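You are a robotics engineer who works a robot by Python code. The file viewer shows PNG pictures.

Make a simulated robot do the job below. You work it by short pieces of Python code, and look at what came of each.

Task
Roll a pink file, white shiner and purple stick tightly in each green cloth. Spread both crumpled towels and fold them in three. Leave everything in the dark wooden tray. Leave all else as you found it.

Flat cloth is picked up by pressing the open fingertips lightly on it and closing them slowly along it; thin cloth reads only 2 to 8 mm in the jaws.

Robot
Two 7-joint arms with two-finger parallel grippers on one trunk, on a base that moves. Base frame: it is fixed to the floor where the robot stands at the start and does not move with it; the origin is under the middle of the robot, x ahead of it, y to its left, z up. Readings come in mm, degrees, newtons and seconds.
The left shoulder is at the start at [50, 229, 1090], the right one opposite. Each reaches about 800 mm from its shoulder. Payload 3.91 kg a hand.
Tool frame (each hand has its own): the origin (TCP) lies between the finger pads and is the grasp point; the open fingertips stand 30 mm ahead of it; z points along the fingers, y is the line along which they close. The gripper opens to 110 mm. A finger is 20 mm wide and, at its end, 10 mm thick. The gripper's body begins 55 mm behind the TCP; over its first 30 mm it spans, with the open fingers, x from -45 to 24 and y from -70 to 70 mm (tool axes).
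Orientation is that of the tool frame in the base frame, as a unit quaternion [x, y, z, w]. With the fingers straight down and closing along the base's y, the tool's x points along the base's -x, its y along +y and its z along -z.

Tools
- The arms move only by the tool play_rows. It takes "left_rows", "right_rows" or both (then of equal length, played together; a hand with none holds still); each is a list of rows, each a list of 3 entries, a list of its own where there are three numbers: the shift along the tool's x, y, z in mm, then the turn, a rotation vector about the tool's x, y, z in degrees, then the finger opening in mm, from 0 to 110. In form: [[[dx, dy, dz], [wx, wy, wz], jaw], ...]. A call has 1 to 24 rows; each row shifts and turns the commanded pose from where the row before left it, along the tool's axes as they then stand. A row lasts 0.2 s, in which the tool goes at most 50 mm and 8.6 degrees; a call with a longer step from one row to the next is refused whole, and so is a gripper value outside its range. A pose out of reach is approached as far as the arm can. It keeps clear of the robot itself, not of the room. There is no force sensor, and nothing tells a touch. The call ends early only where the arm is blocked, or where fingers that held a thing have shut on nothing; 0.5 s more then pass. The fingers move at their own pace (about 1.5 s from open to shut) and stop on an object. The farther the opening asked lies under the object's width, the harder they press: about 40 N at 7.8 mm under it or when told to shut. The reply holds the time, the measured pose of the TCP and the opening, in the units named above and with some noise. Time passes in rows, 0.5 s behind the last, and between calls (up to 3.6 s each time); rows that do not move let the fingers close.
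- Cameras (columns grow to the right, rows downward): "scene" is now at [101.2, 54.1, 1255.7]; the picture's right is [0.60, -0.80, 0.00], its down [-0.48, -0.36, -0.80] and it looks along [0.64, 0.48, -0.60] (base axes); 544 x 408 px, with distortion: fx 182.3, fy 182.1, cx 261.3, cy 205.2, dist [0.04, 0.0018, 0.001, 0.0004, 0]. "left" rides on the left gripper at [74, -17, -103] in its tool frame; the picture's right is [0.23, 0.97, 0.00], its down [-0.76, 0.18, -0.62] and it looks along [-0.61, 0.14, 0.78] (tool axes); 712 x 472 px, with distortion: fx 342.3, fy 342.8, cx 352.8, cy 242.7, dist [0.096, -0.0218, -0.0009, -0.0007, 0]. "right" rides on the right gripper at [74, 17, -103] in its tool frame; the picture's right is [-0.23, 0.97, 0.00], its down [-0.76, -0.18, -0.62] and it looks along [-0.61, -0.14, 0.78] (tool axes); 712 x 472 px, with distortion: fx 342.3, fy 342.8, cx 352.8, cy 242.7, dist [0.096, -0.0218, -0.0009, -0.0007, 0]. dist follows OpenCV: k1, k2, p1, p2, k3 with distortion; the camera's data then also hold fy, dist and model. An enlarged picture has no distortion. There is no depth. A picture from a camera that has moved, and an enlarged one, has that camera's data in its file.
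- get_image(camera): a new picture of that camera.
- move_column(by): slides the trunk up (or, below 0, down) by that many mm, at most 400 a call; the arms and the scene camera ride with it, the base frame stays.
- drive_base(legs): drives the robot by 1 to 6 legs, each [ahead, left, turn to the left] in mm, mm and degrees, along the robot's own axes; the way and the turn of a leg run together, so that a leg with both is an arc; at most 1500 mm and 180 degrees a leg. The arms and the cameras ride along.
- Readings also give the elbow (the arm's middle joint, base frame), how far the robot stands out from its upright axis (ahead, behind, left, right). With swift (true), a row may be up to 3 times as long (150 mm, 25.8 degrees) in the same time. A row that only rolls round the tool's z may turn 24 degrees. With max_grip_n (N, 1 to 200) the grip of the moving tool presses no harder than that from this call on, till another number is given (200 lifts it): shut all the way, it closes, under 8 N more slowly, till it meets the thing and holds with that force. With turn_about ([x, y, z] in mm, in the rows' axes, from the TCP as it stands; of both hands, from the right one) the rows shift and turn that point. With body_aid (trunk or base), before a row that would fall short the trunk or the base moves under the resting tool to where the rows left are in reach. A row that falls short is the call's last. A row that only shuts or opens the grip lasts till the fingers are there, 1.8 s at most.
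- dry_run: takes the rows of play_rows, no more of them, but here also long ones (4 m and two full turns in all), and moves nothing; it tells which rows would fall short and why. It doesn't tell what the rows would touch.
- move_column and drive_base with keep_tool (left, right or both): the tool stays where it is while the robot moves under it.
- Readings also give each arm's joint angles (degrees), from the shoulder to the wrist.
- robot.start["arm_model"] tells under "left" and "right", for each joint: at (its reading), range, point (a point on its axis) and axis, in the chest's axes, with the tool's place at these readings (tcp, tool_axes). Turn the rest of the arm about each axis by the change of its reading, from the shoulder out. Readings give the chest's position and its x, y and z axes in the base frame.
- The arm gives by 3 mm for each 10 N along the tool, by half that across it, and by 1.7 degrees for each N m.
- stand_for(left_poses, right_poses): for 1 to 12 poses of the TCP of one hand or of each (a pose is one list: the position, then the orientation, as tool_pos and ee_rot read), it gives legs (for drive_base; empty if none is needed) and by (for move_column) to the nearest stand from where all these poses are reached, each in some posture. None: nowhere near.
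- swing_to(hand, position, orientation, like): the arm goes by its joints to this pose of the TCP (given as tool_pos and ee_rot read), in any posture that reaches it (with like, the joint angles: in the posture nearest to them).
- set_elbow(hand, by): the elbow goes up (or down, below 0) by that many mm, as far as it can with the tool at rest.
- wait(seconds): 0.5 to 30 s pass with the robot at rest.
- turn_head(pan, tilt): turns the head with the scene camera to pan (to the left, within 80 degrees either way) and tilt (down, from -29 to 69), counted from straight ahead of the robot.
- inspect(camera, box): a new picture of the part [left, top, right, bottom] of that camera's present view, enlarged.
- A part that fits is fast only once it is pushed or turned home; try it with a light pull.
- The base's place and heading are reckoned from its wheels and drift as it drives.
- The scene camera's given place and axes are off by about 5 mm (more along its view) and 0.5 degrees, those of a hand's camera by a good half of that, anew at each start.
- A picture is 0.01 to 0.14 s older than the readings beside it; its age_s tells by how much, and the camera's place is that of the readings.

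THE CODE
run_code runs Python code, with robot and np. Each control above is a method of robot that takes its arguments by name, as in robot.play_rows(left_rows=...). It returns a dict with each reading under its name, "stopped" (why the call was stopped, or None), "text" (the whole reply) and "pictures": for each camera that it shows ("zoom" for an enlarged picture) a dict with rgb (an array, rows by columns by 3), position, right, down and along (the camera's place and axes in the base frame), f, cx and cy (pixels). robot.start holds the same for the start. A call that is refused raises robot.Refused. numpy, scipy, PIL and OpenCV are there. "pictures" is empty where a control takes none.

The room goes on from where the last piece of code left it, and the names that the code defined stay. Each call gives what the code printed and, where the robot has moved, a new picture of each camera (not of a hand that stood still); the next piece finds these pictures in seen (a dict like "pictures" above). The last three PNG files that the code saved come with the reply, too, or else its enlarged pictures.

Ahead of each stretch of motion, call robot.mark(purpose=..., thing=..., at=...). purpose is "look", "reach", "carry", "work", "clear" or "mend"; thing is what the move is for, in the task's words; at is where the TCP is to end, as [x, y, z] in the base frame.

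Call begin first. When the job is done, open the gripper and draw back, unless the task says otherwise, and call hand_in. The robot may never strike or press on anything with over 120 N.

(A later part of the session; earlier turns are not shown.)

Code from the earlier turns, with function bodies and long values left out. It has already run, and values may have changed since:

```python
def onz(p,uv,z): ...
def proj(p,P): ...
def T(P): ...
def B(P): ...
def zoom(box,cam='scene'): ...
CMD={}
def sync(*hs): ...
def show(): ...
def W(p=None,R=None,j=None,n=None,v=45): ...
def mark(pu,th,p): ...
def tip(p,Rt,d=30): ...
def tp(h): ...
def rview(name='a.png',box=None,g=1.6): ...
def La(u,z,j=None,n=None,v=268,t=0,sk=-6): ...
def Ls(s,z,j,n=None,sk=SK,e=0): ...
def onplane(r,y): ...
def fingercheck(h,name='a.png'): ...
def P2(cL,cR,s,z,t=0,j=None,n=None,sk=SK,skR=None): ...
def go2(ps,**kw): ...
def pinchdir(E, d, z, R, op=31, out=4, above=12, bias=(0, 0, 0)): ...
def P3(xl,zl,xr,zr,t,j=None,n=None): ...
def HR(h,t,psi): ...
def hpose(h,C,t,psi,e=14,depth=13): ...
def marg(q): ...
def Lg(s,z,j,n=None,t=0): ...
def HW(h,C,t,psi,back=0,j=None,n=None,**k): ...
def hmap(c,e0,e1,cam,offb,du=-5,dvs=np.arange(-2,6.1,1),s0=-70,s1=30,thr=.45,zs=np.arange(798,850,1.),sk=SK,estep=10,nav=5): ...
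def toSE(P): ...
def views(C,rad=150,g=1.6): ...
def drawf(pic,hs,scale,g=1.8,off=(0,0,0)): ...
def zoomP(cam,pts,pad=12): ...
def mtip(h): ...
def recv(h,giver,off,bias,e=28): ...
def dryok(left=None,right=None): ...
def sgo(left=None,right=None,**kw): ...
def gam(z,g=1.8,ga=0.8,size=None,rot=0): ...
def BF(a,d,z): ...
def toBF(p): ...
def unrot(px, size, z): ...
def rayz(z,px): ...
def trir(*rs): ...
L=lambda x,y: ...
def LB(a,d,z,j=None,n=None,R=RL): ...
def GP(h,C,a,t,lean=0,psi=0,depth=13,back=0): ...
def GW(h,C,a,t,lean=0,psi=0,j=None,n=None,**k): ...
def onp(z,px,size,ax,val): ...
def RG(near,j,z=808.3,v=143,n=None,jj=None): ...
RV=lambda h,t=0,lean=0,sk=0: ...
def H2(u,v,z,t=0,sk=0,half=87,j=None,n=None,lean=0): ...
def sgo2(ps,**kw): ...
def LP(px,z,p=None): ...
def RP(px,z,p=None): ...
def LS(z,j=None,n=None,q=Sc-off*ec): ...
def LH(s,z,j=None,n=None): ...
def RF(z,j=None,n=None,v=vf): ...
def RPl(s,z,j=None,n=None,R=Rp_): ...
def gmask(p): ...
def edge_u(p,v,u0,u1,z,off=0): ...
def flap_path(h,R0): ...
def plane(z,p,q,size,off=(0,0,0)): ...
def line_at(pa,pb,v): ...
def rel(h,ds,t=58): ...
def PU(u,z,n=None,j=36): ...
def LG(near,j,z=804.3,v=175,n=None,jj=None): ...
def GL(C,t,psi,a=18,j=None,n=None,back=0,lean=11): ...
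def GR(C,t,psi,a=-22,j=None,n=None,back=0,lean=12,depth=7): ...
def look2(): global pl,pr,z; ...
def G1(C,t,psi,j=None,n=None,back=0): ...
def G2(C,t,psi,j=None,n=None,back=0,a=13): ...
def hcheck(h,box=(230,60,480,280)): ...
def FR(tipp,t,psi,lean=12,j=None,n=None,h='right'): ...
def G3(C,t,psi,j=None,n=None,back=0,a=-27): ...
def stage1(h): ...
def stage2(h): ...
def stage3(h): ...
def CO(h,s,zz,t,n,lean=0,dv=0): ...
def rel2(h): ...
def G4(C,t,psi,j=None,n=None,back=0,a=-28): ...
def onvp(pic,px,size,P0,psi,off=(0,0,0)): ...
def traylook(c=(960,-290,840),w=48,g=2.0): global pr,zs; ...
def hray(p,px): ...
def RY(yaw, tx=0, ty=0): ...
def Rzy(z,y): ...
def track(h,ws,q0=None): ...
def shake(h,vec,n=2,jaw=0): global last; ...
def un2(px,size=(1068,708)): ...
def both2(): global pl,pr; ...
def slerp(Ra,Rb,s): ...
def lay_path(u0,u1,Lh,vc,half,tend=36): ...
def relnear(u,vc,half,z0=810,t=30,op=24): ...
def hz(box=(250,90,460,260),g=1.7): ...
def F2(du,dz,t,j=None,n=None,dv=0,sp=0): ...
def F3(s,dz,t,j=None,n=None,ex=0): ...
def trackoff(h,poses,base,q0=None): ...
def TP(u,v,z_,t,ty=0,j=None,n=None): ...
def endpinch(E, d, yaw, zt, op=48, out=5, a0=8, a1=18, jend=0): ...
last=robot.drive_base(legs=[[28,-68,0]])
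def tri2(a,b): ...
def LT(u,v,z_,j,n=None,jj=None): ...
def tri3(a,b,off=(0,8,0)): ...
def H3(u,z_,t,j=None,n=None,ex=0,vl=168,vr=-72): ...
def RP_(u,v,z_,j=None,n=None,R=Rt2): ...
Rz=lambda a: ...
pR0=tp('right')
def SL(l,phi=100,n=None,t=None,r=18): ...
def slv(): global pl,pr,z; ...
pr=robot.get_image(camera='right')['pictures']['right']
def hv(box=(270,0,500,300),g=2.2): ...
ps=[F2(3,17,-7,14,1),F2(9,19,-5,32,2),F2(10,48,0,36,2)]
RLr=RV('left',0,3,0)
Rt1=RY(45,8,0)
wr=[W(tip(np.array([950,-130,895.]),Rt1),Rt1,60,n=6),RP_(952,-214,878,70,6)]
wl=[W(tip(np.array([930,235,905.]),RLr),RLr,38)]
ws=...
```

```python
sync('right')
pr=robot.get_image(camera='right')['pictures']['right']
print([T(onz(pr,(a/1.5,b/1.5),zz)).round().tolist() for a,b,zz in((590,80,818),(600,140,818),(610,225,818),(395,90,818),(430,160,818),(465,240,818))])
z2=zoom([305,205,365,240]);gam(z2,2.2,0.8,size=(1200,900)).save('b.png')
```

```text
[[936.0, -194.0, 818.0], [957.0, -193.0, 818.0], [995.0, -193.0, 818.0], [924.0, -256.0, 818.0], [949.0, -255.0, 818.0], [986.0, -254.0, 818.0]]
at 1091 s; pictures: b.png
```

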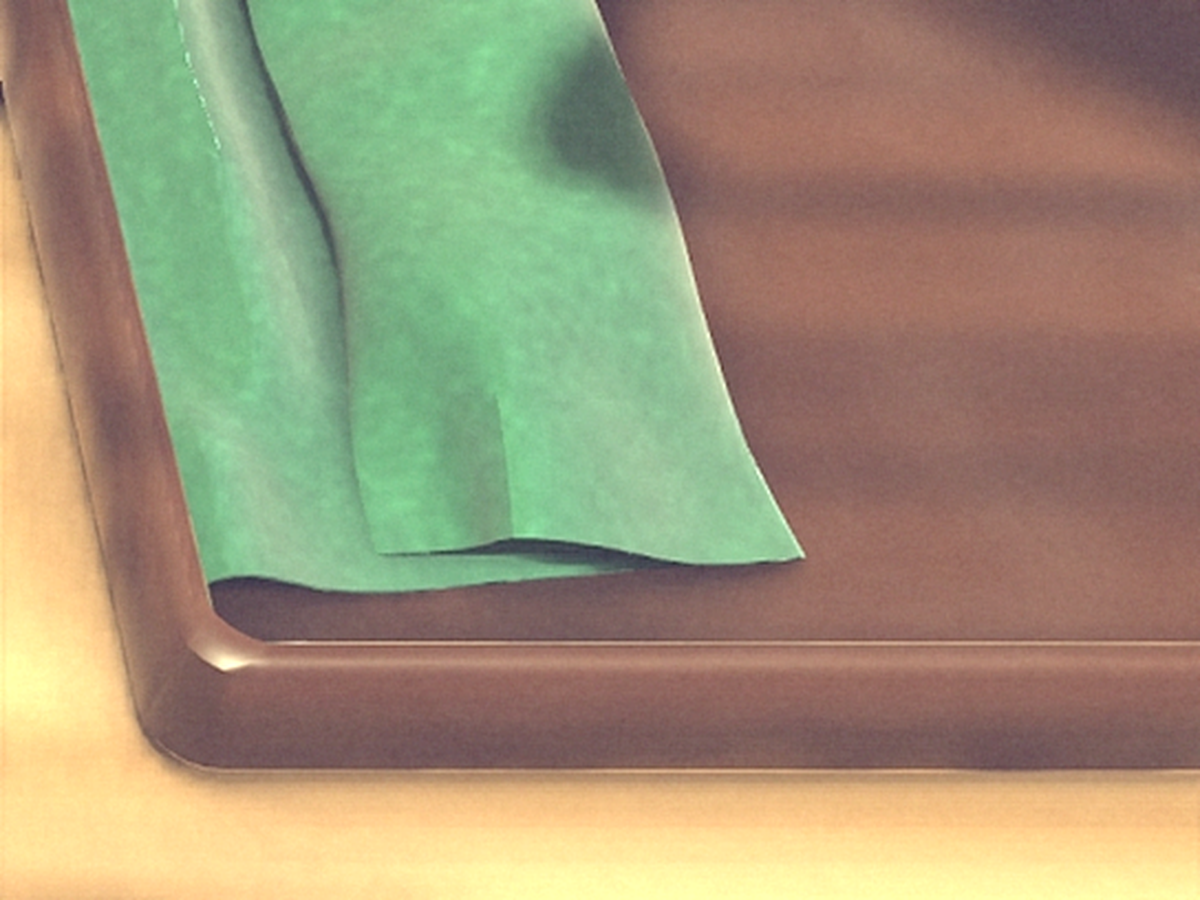

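```python
R6=RY(0,6,0)
ws=[RP_(957,-224.5,855,71,3,R6),RP_(959,-224.5,826,71,2,R6),RP_(960,-224.5,811,71,2,R6),W(n=1)]
mark('mend','green cloth',[960,-224,811])
sgo(right=ws,max_grip_n=7);show()
ws=[RP_(960,-224.5,811,60,1,R6),RP_(960,-224.5,811,50,1,R6),RP_(960,-224.5,811,42,1,R6),W(j=0,n=1),W(n=4)]
sgo(right=ws,max_grip_n=7);show()
traylook((955,-225,850),w=40,g=2.0)
```

```text
left [929.2 237.  935.2] ypr [-89.9   2.8  -0.1] gap 38.7 err [-0.8  0.4  0.2] q [  90.   35. -103.   74.   96.  -76.  -51.] elb [ 691.  418. 1189.]
right [ 956.6 -224.6  840.8] ypr [-0.   6.1  0.2] gap 70.7 err [-0.3 -0.1 -0. ] q [ 77.  32. -99.  61.  85. -66.  30.] elb [ 679. -346. 1128.]
t 1092.9 stopped None chest [ 369.2   33.4 1191.8]
left [929.2 237.  935.2] ypr [-89.9   2.8  -0.1] gap 38.7 err [-0.8  0.4  0.2] q [  90.   35. -103.   74.   96.  -76.  -51.] elb [ 691.  418. 1189.]
right [ 956.6 -224.5  841.1] ypr [-0.   6.2 -0.2] gap 29.6 err [-0.2 -0.   0.3] q [ 77.  32. -99.  61.  84. -66.  31.] elb [ 679. -346. 1128.]
t 1097.3 stopped None chest [ 369.2   33.4 1191.8]
at 1098 s; pictures: scene, right, b.png, a.png
```

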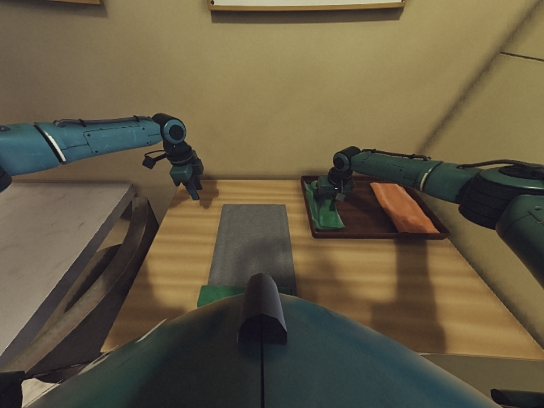

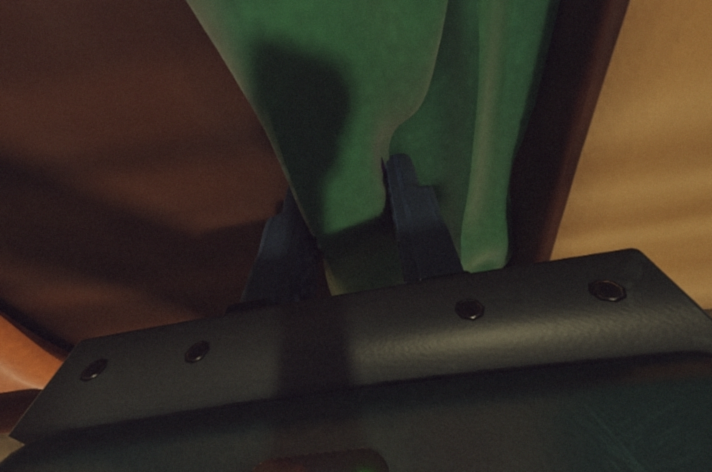

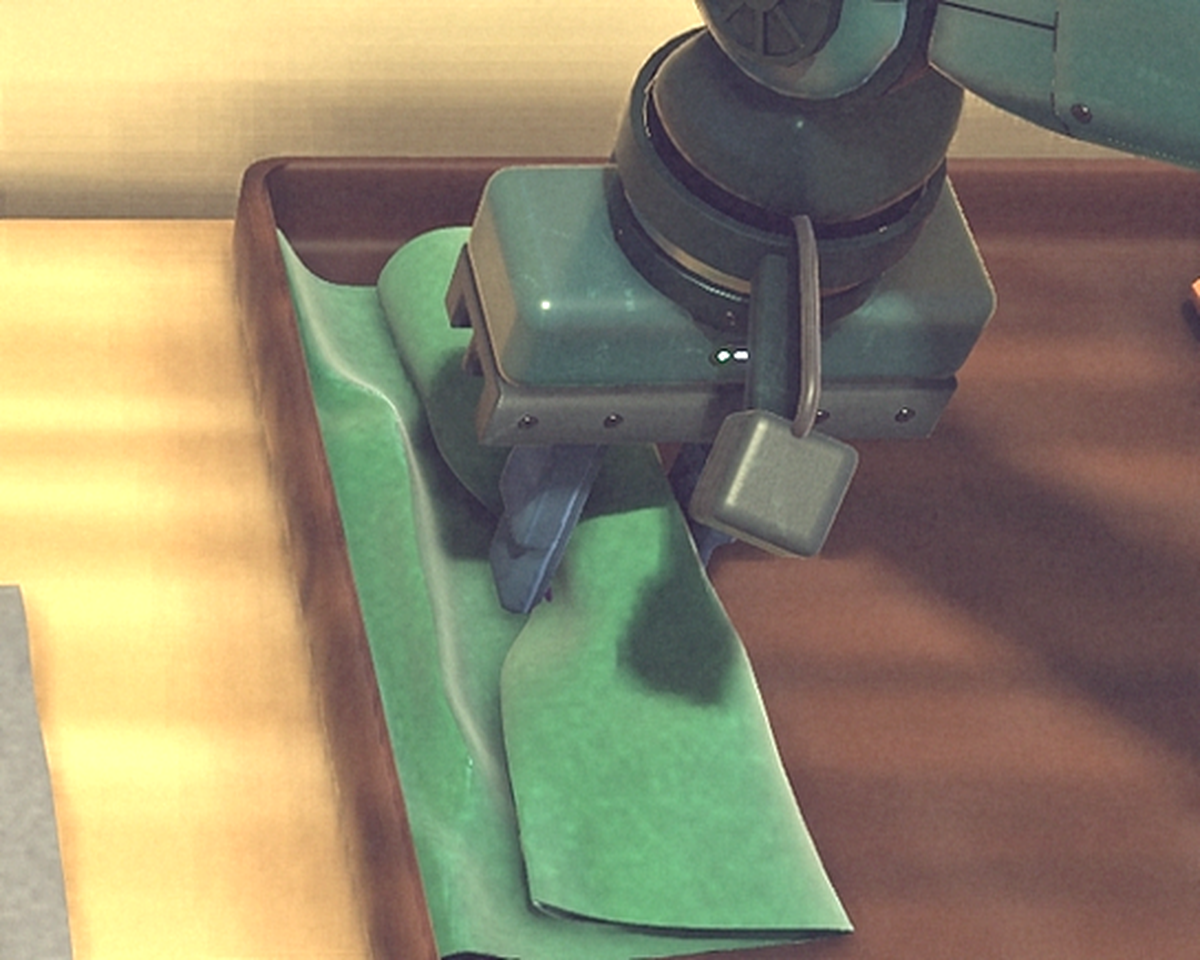

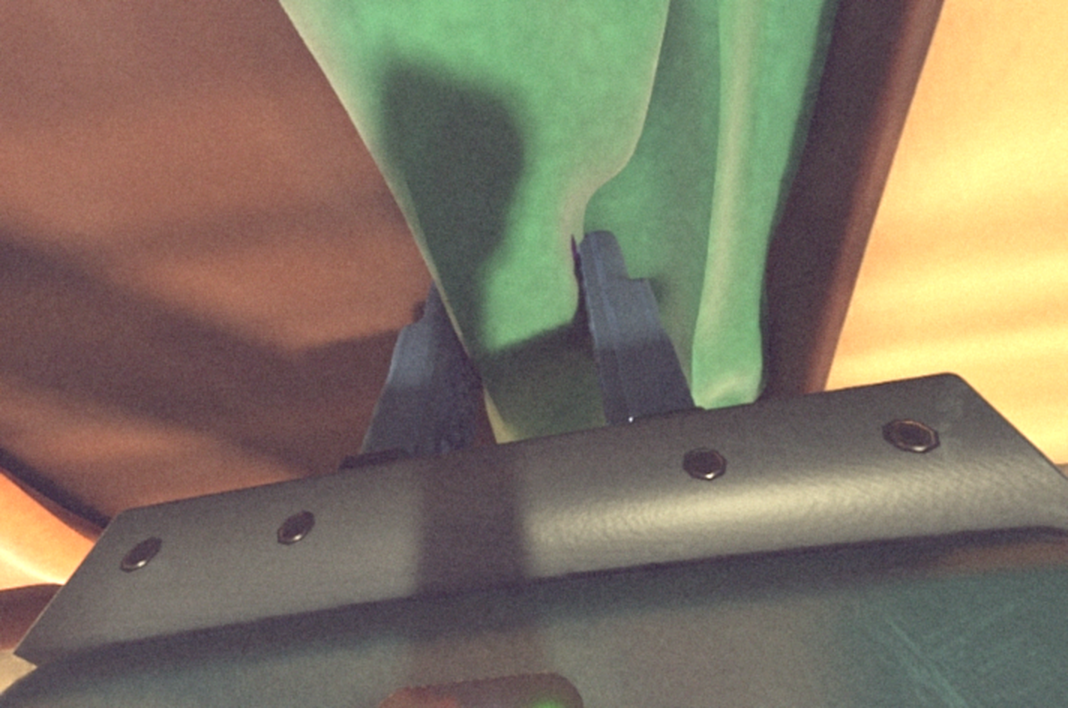

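```python
mark('carry','green cloth',[958,-222,850])
sgo(right=[RP_(960,-224.5,825,0,2,R6),RP_(958,-222,848,0,2,R6),W(n=2)]);show()
traylook((955,-225,860),w=42,g=2.0)
```

```text
left [929.3 236.9 935.1] ypr [-89.9   2.8  -0.1] gap 38.7 err [-0.7  0.4  0.1] q [  90.   35. -103.   74.   96.  -76.  -51.] elb [ 692.  418. 1189.]
right [ 954.9 -222.2  878. ] ypr [-0.   6.2 -0.2] gap 29.6 err [ 0.1 -0.2  0.2] q [ 81.  34. -99.  66.  86. -69.  33.] elb [ 679. -356. 1149.]
t 1100.2 stopped None chest [ 369.3   33.3 1192.3]
at 1101 s; pictures: scene, right, b.png, a.png
```

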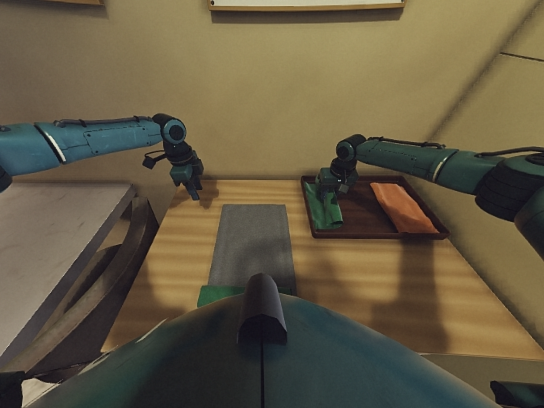

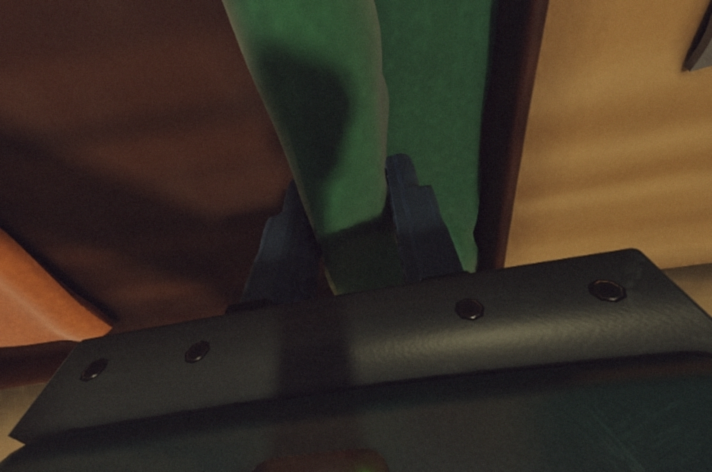

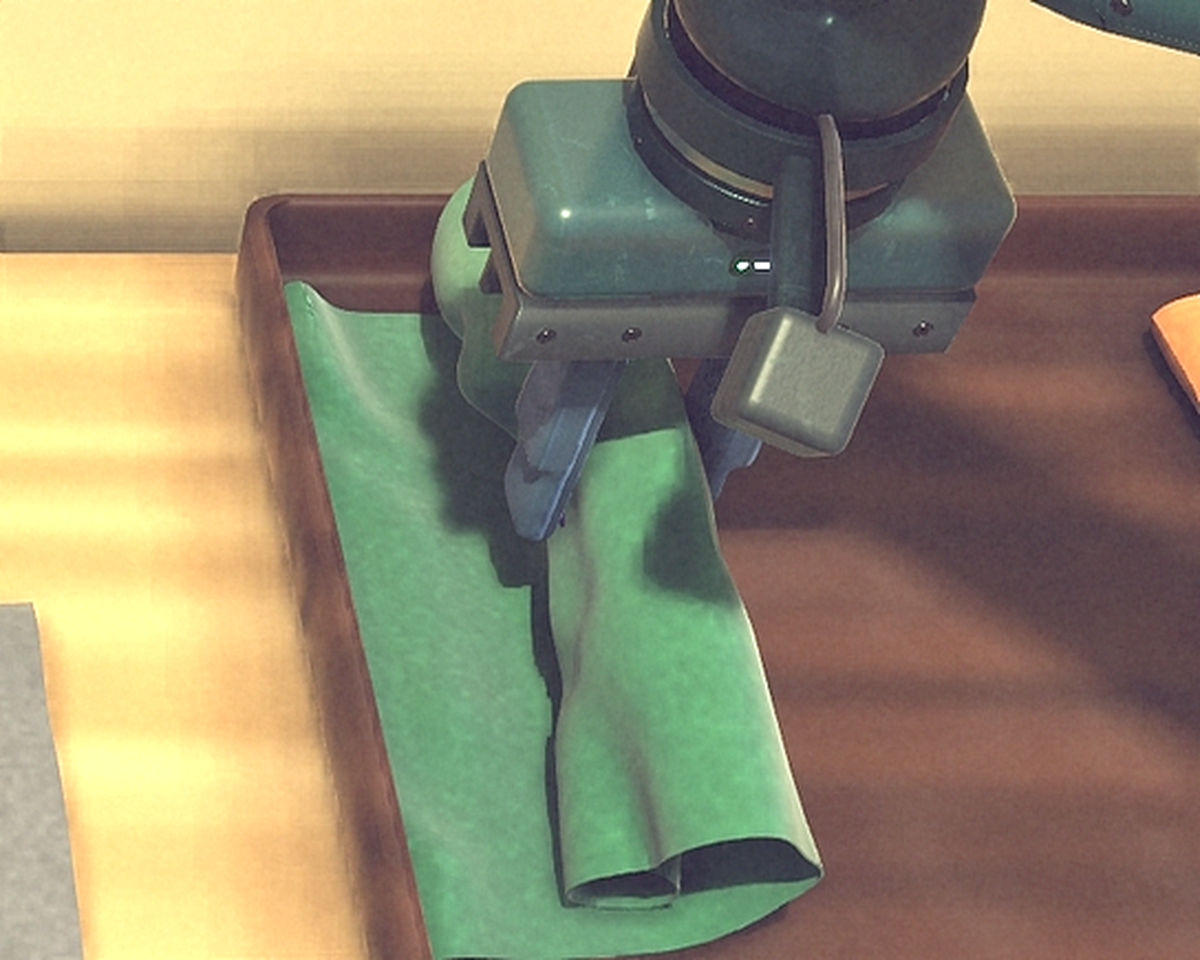

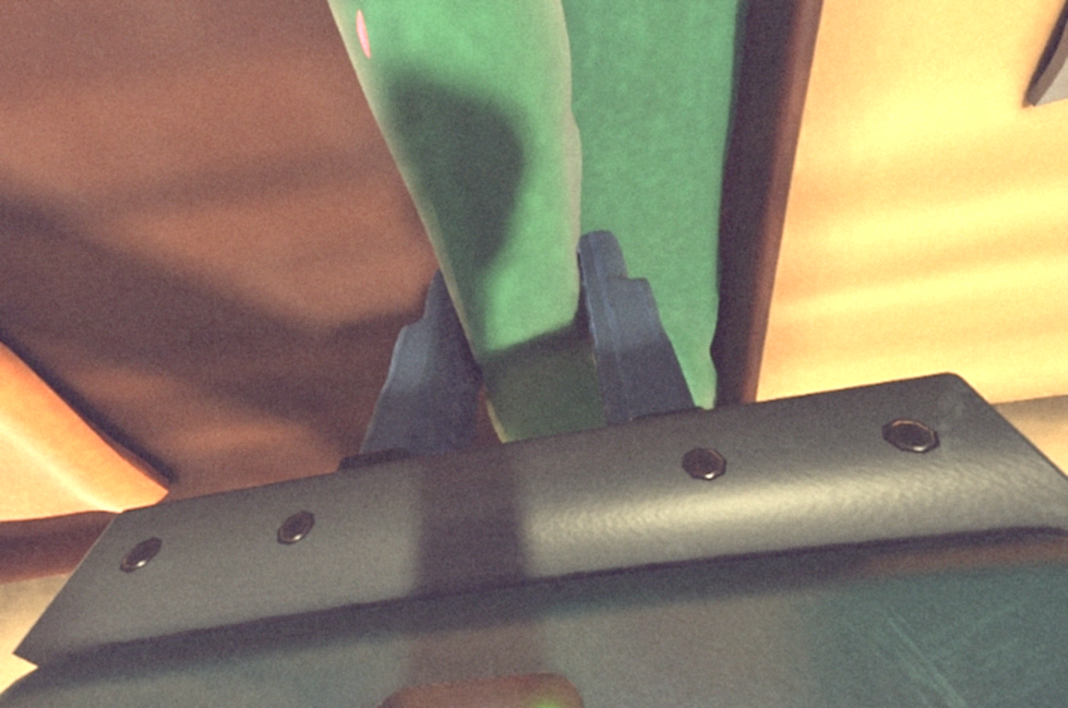

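```python
R9=Rz(90)@R6
ws=[RP_(950,-205,900,0,2,R6),RP_(930,-170,950,0,2,Rz(8)@R6),RP_(850,-50,960,0,6,Rz(50)@R6),RP_(790,50,950,0,5,R9),W(n=2)]
track('right',ws)
mark('carry','green cloth',[885,50,815])
sgo(right=ws);show()
z=views(np.array([790,50,900]),rad=170,g=1.6);both2()
```

```text
right [ 947. -205.  930.] [ 87.  35. -98.  72.  87. -75.  37.] err 0.0 elb [ 677. -363. 1174.]
right [ 927. -170.  980.] [ 92.  35. -97.  80.  89. -80.  36.] err 0.0 elb [ 677. -364. 1197.]
right [848. -52. 990.] [ 92.  29. -95.  96.  90. -80.  16.] err 0.0 elb [ 695. -332. 1202.]
right [790.  47. 980.] [ 90.  15. -95.  96.  91. -79. -10.] err 0.0 elb [ 719. -264. 1193.]
left [929.3 236.9 935.2] ypr [-89.9   2.8   0. ] gap 38.7 err [-0.7  0.4  0.2] q [  90.   35. -103.   74.   96.  -76.  -51.] elb [ 692.  418. 1189.]
right [789.4  46.4 979.9] ypr [90.   5.9 -0.2] gap 29.6 err [-0.6 -0.4  0.1] q [ 91.  15. -95.  97.  91. -79. -10.] elb [ 719. -264. 1194.]
t 1105.3 stopped None chest [ 369.2   33.4 1192.1]
at 1107 s; pictures: scene, right, b.png, a.png
```

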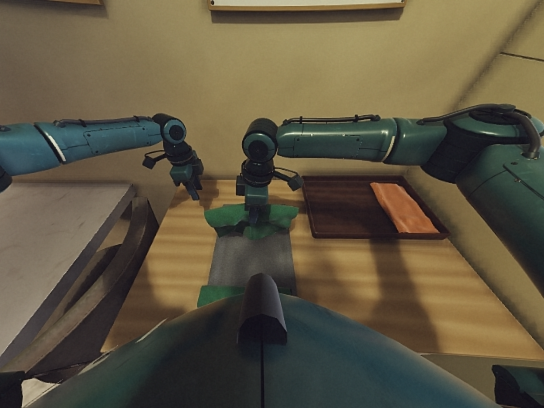

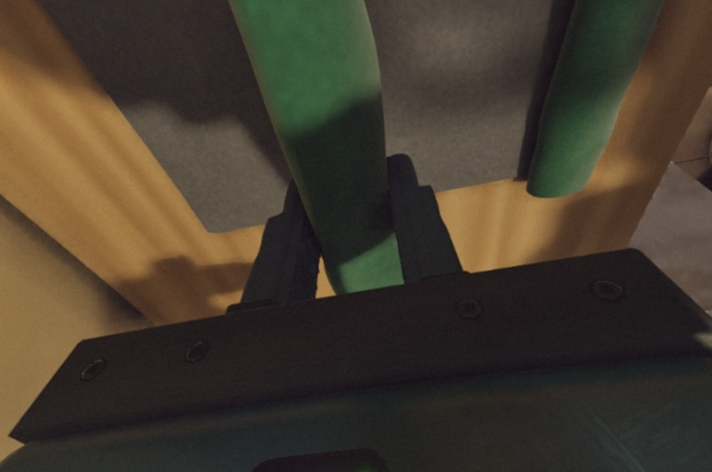

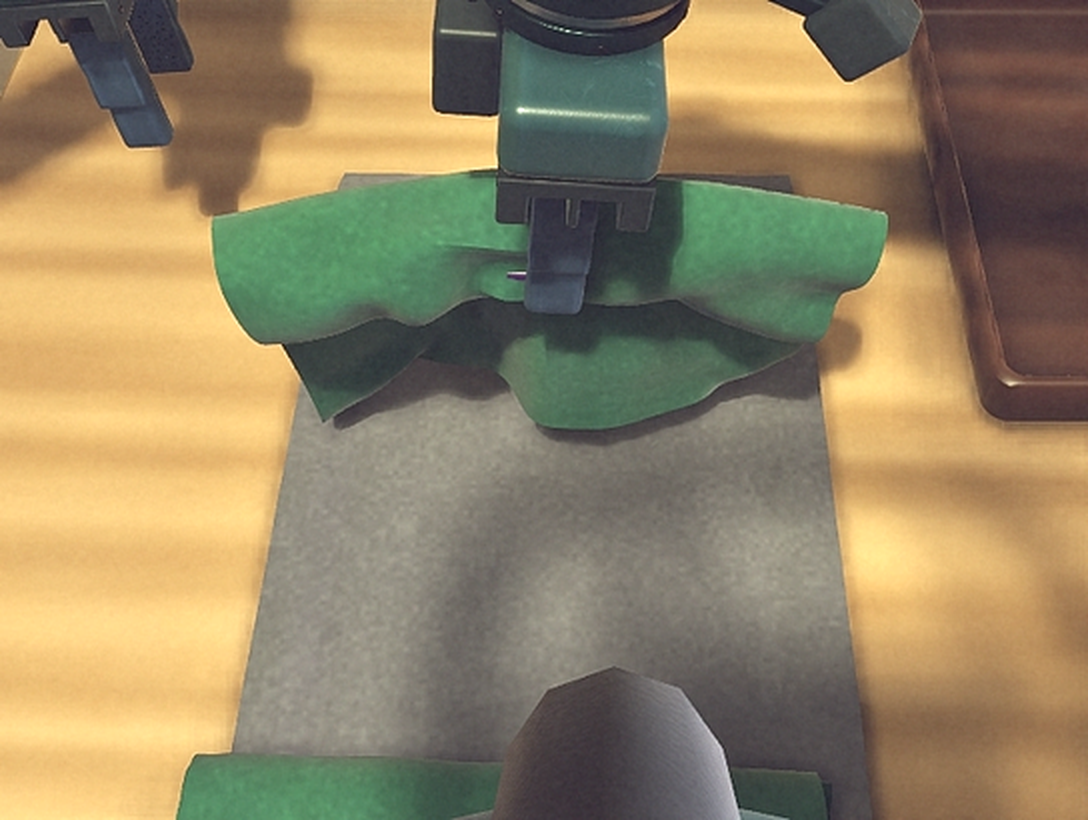

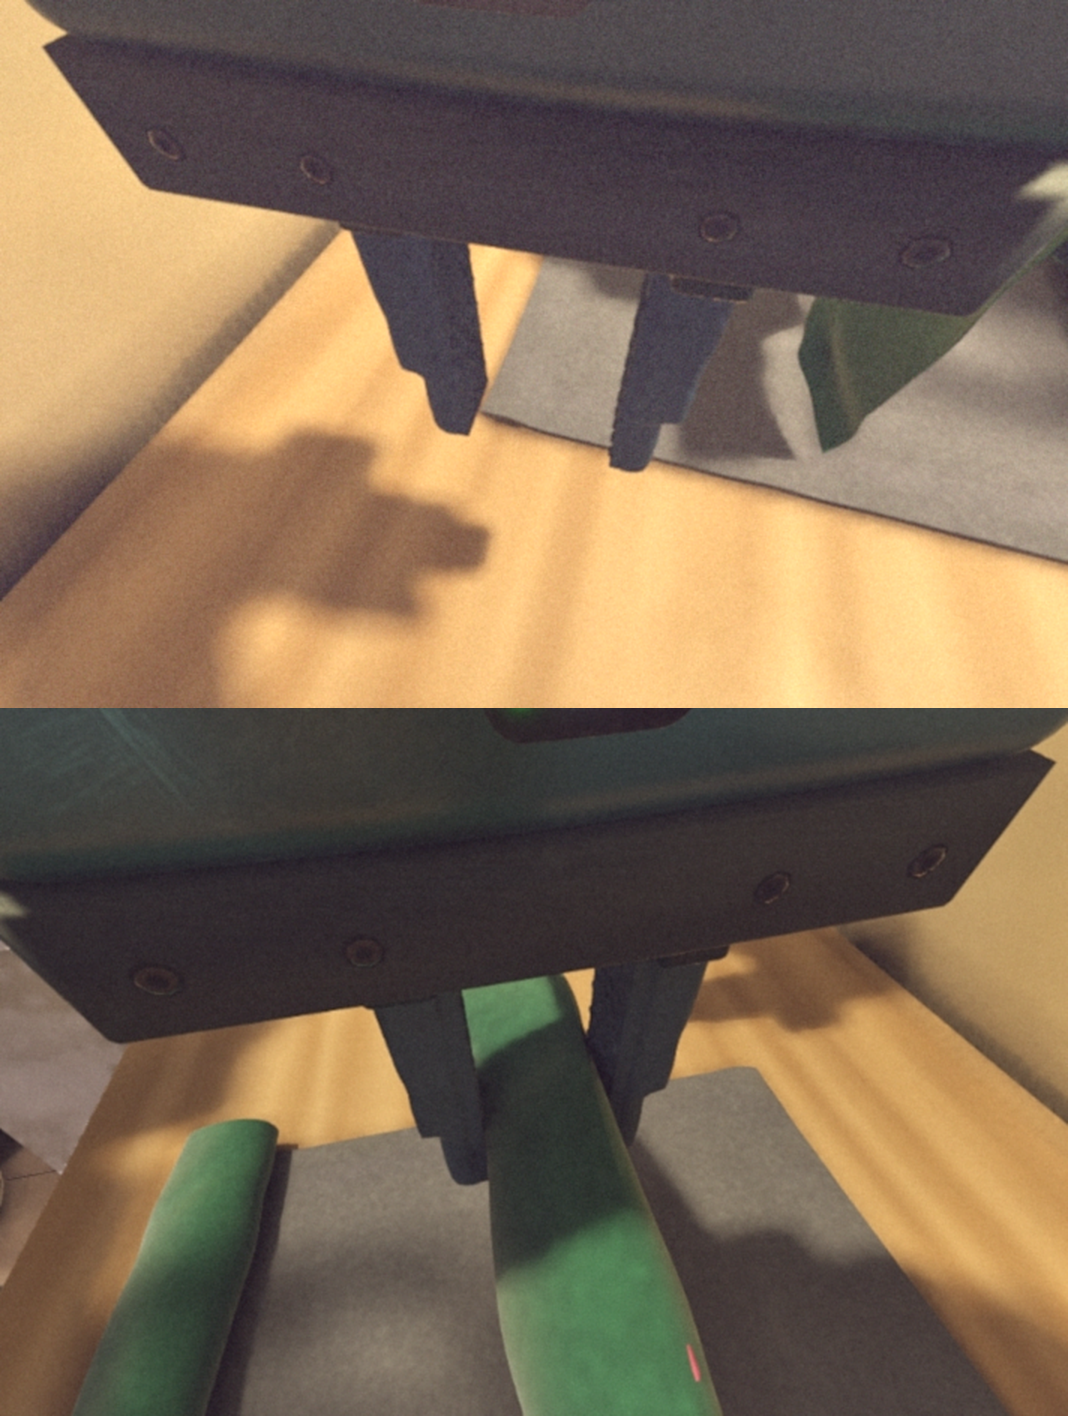

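```python
import inspect as _i
print(tp('right'),tp('left'))
```

```text
[790.  50. 950.] [930. 235. 905.]
at 1107 s; pictures: none, as the robot has not moved
```

```python
z=views((790,50,860),rad=200)
print(R9, CMD['right'])
```

```text
[[-0.  -1.   0. ]
 [-1.   0.   0.1]
 [-0.1  0.  -1. ]] (array([790. ,  46.9, 979.8]), array([[-0. , -1. ,  0. ],
       [-1. ,  0. ,  0.1],
       [-0.1,  0. , -1. ]]))
at 1112 s; pictures: b.png, a.png
```

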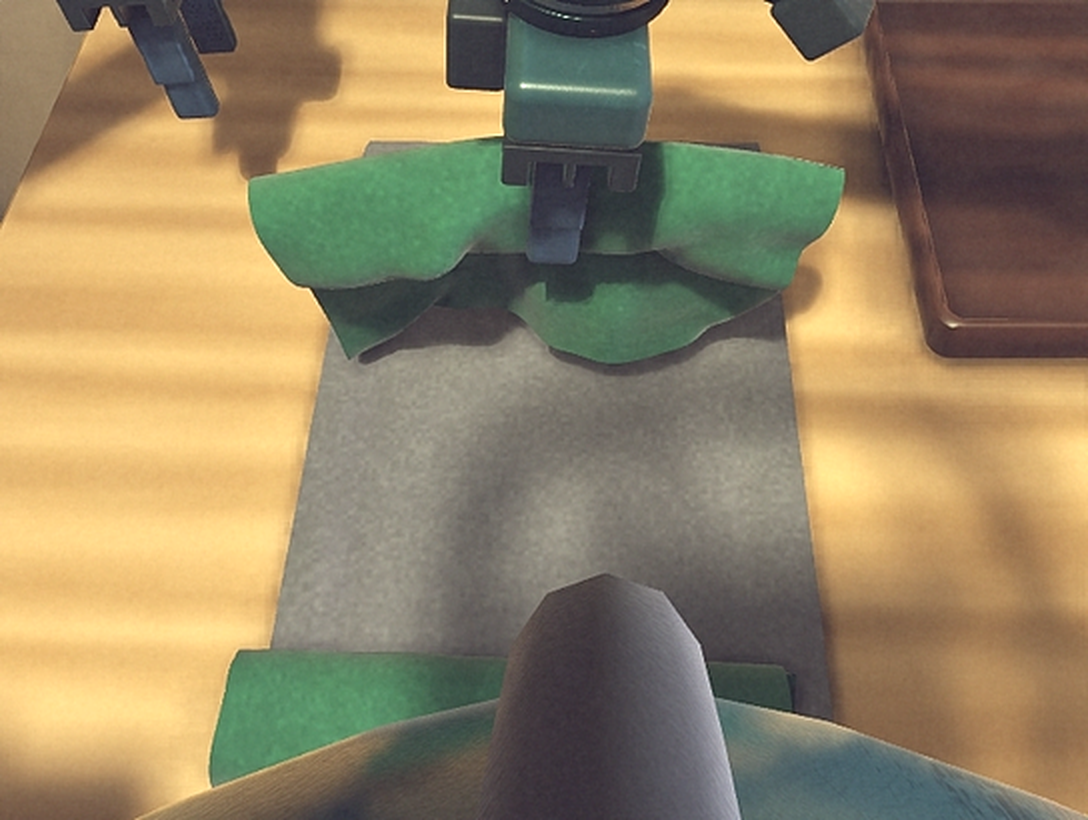

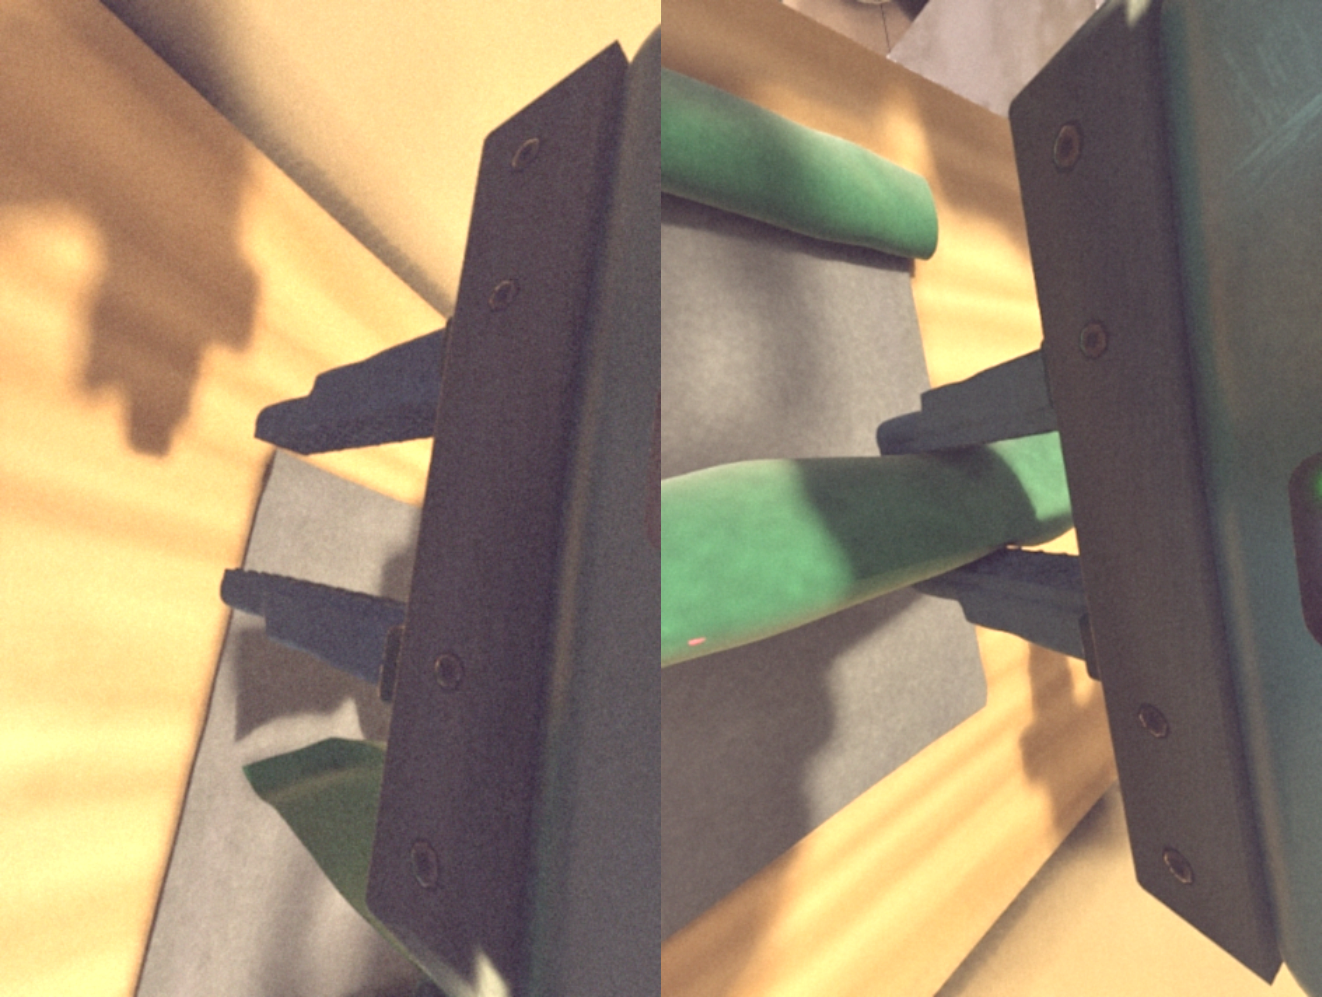

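```python
mark('carry','green cloth roll 2',(888,50,817))
r=sgo(right=[RP_(776,50,932,None,2,R9),RP_(782,50,912,None,2,R9),RP_(806,50,888,None,2,R9),RP_(838,50,858,None,2,R9),RP_(868,50,834,None,2,R9),RP_(886,50,820,None,2,R9)])
print(mtip('right'),last['right_gripper_opening'] if 'right_gripper_opening' in last else [k for k in last.keys()])
z=views((830,50,820),rad=190)
```

```text
[886.6  49.1 820.2] ['stopped', 'text', 't', 'left_tool_pos', 'left_ee_rot', 'left_finger_gap', 'left_joint angles', 'left_elbow', 'right_tool_pos', 'right_ee_rot', 'right_finger_gap', 'right_joint angles', 'right_elbow', "right joints allow a turn about the tool's z of", 'trunk travel left (down, up)', 'robot x, y, heading', 'stands out', 'chest position', 'chest axes', 'head pan, tilt', 'pictures']
at 1116 s; pictures: scene, right, b.png, a.png
```

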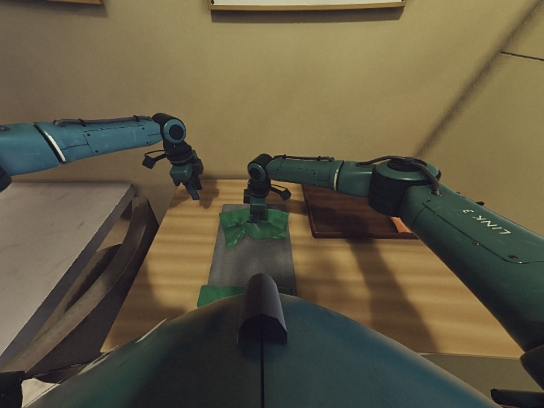

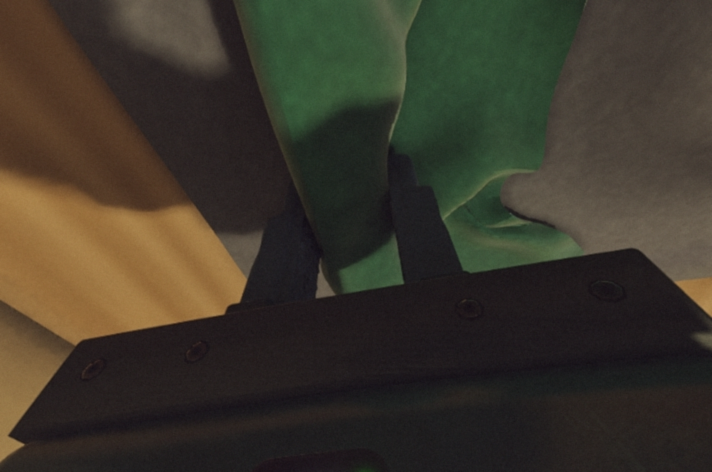

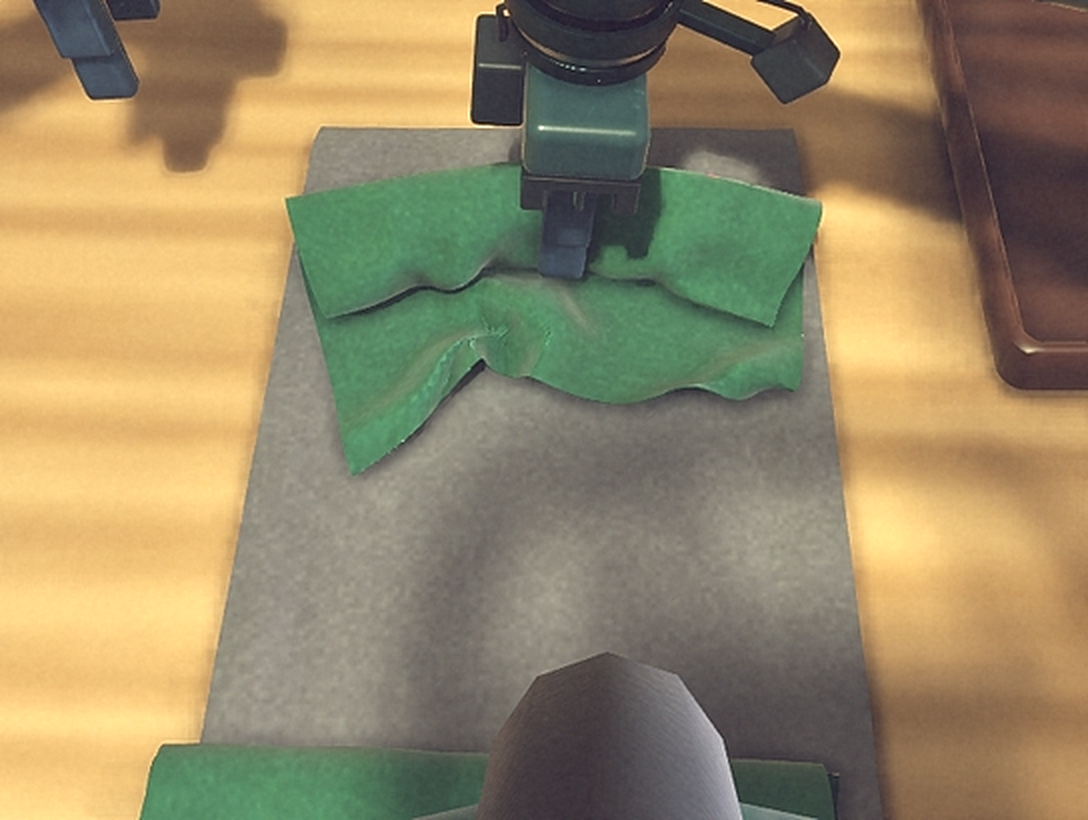

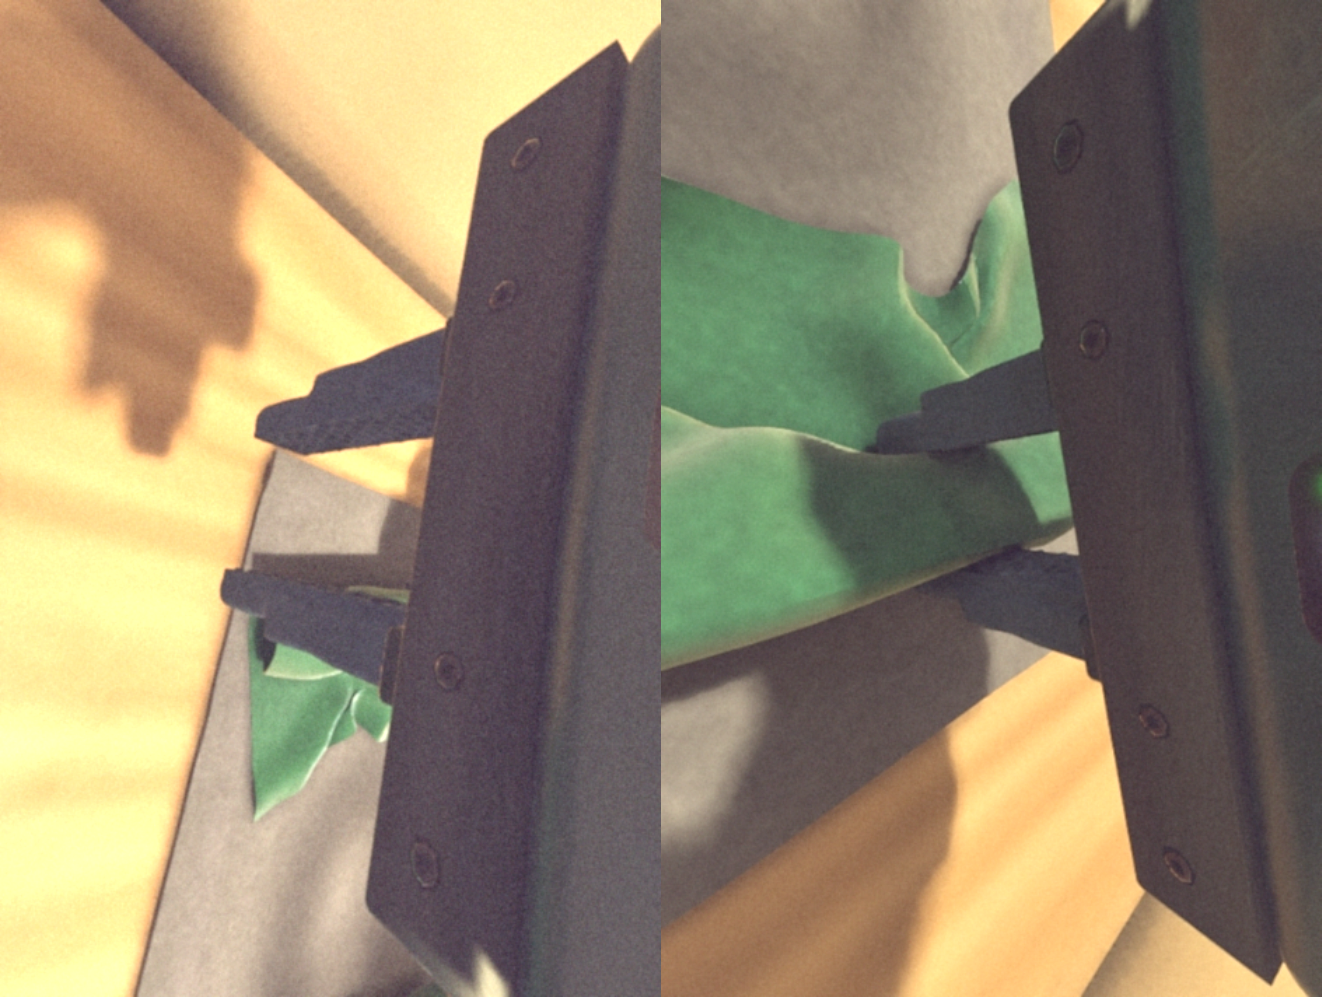

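```python
ps=robot.get_image(camera='scene')['pictures']['scene']
q=proj(ps,[B((830,50,810))])[0];w=46
zs=zoom([q[0]-w,q[1]-w*.62,q[0]+w,q[1]+w*.62]);gam(zs,1.6,0.85,size=(1400,868)).save('b.png')
pl=robot.get_image(camera='left')['pictures']['left']
q=proj(pl,[B((830,130,810))])[0];print(q)
zl=zoom([max(q[0]-90,0),max(q[1]-70,0),min(q[0]+90,712),min(q[1]+70,472)],'left');gam(zl,1.4,0.9,size=(1080,840)).save('a.png')
for px in[(350,470),(480,365),(610,402),(795,390),(330,315),(775,325),(288,200),(820,205)]:
    print(px,onp(z,px,(1088,820),2,807))
```

```text
[200.3 210.3]
(350, 470) [773.  137.1 807. ]
(480, 365) [824.4  84.4 807. ]
(610, 402) [804.3  26.4 807. ]
(795, 390) [809.1 -55.5 807. ]
(330, 315) [852.7 154.9 807. ]
(775, 325) [843.7 -50.  807. ]
(288, 200) [921.9 183.8 807. ]
(820, 205) [914.4 -79.  807. ]
at 1120 s; pictures: b.png, a.png
```

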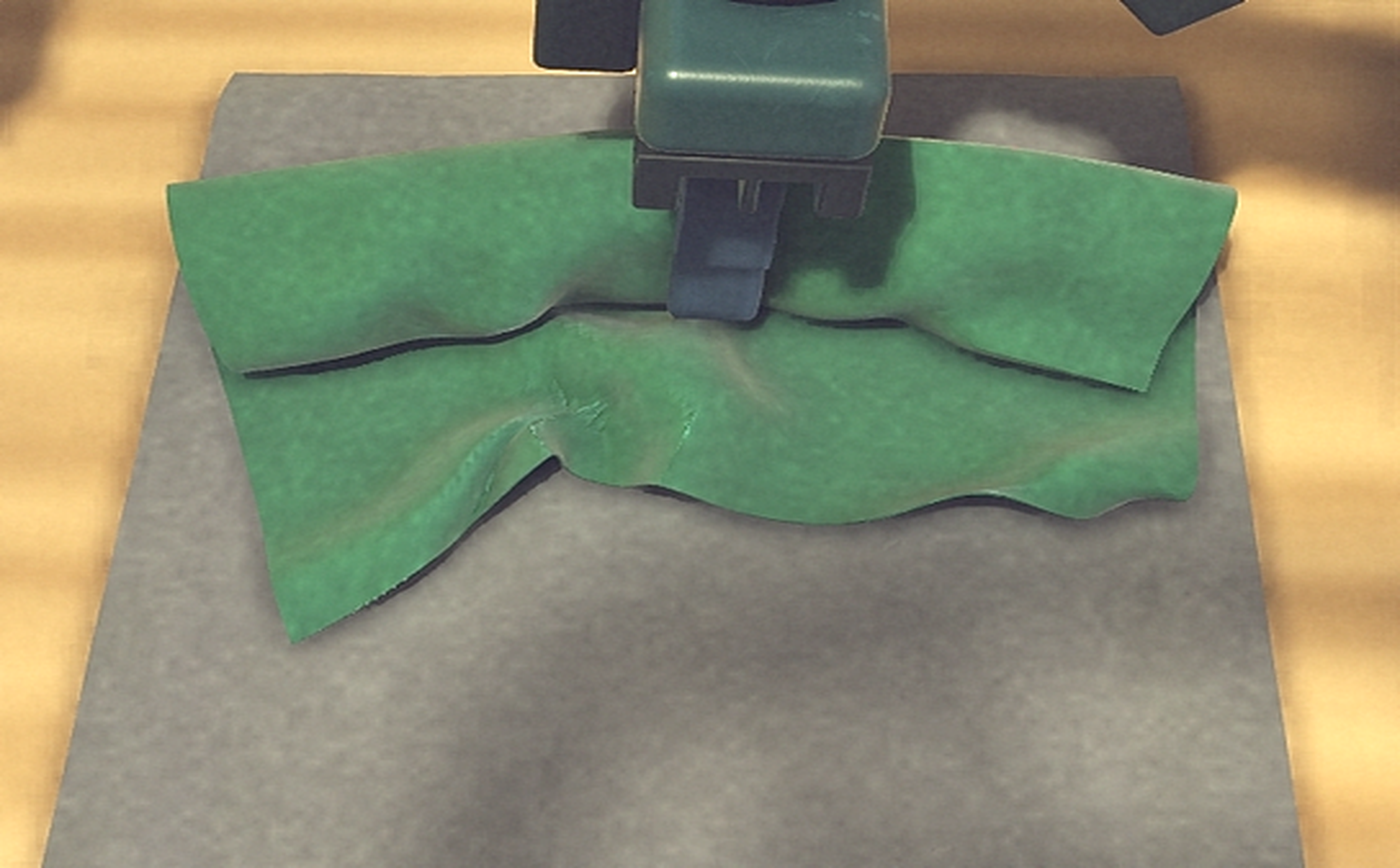

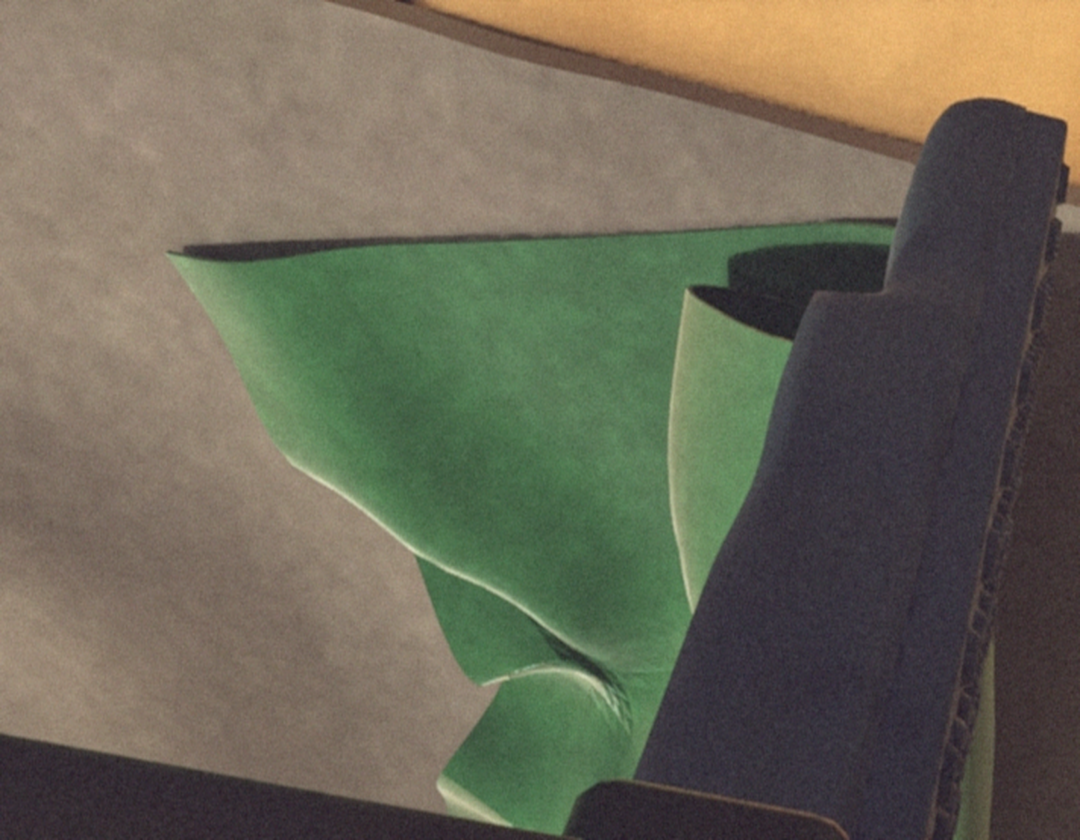

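```python
mark('mend','green cloth roll 2',(735,50,995))
r=sgo(right=[RP_(872,50,860,None,2,R9),RP_(835,50,915,None,2,R9),RP_(795,50,965,None,2,R9),RP_(762,50,992,None,2,R9),RP_(738,50,996,None,2,R9)])
print(mtip('right'),last['right_finger_gap'])
z=views((750,50,900),rad=200)
```

```text
[738.5  48.9 996.6] 29.4
at 1124 s; pictures: scene, right, b.png, a.png
```

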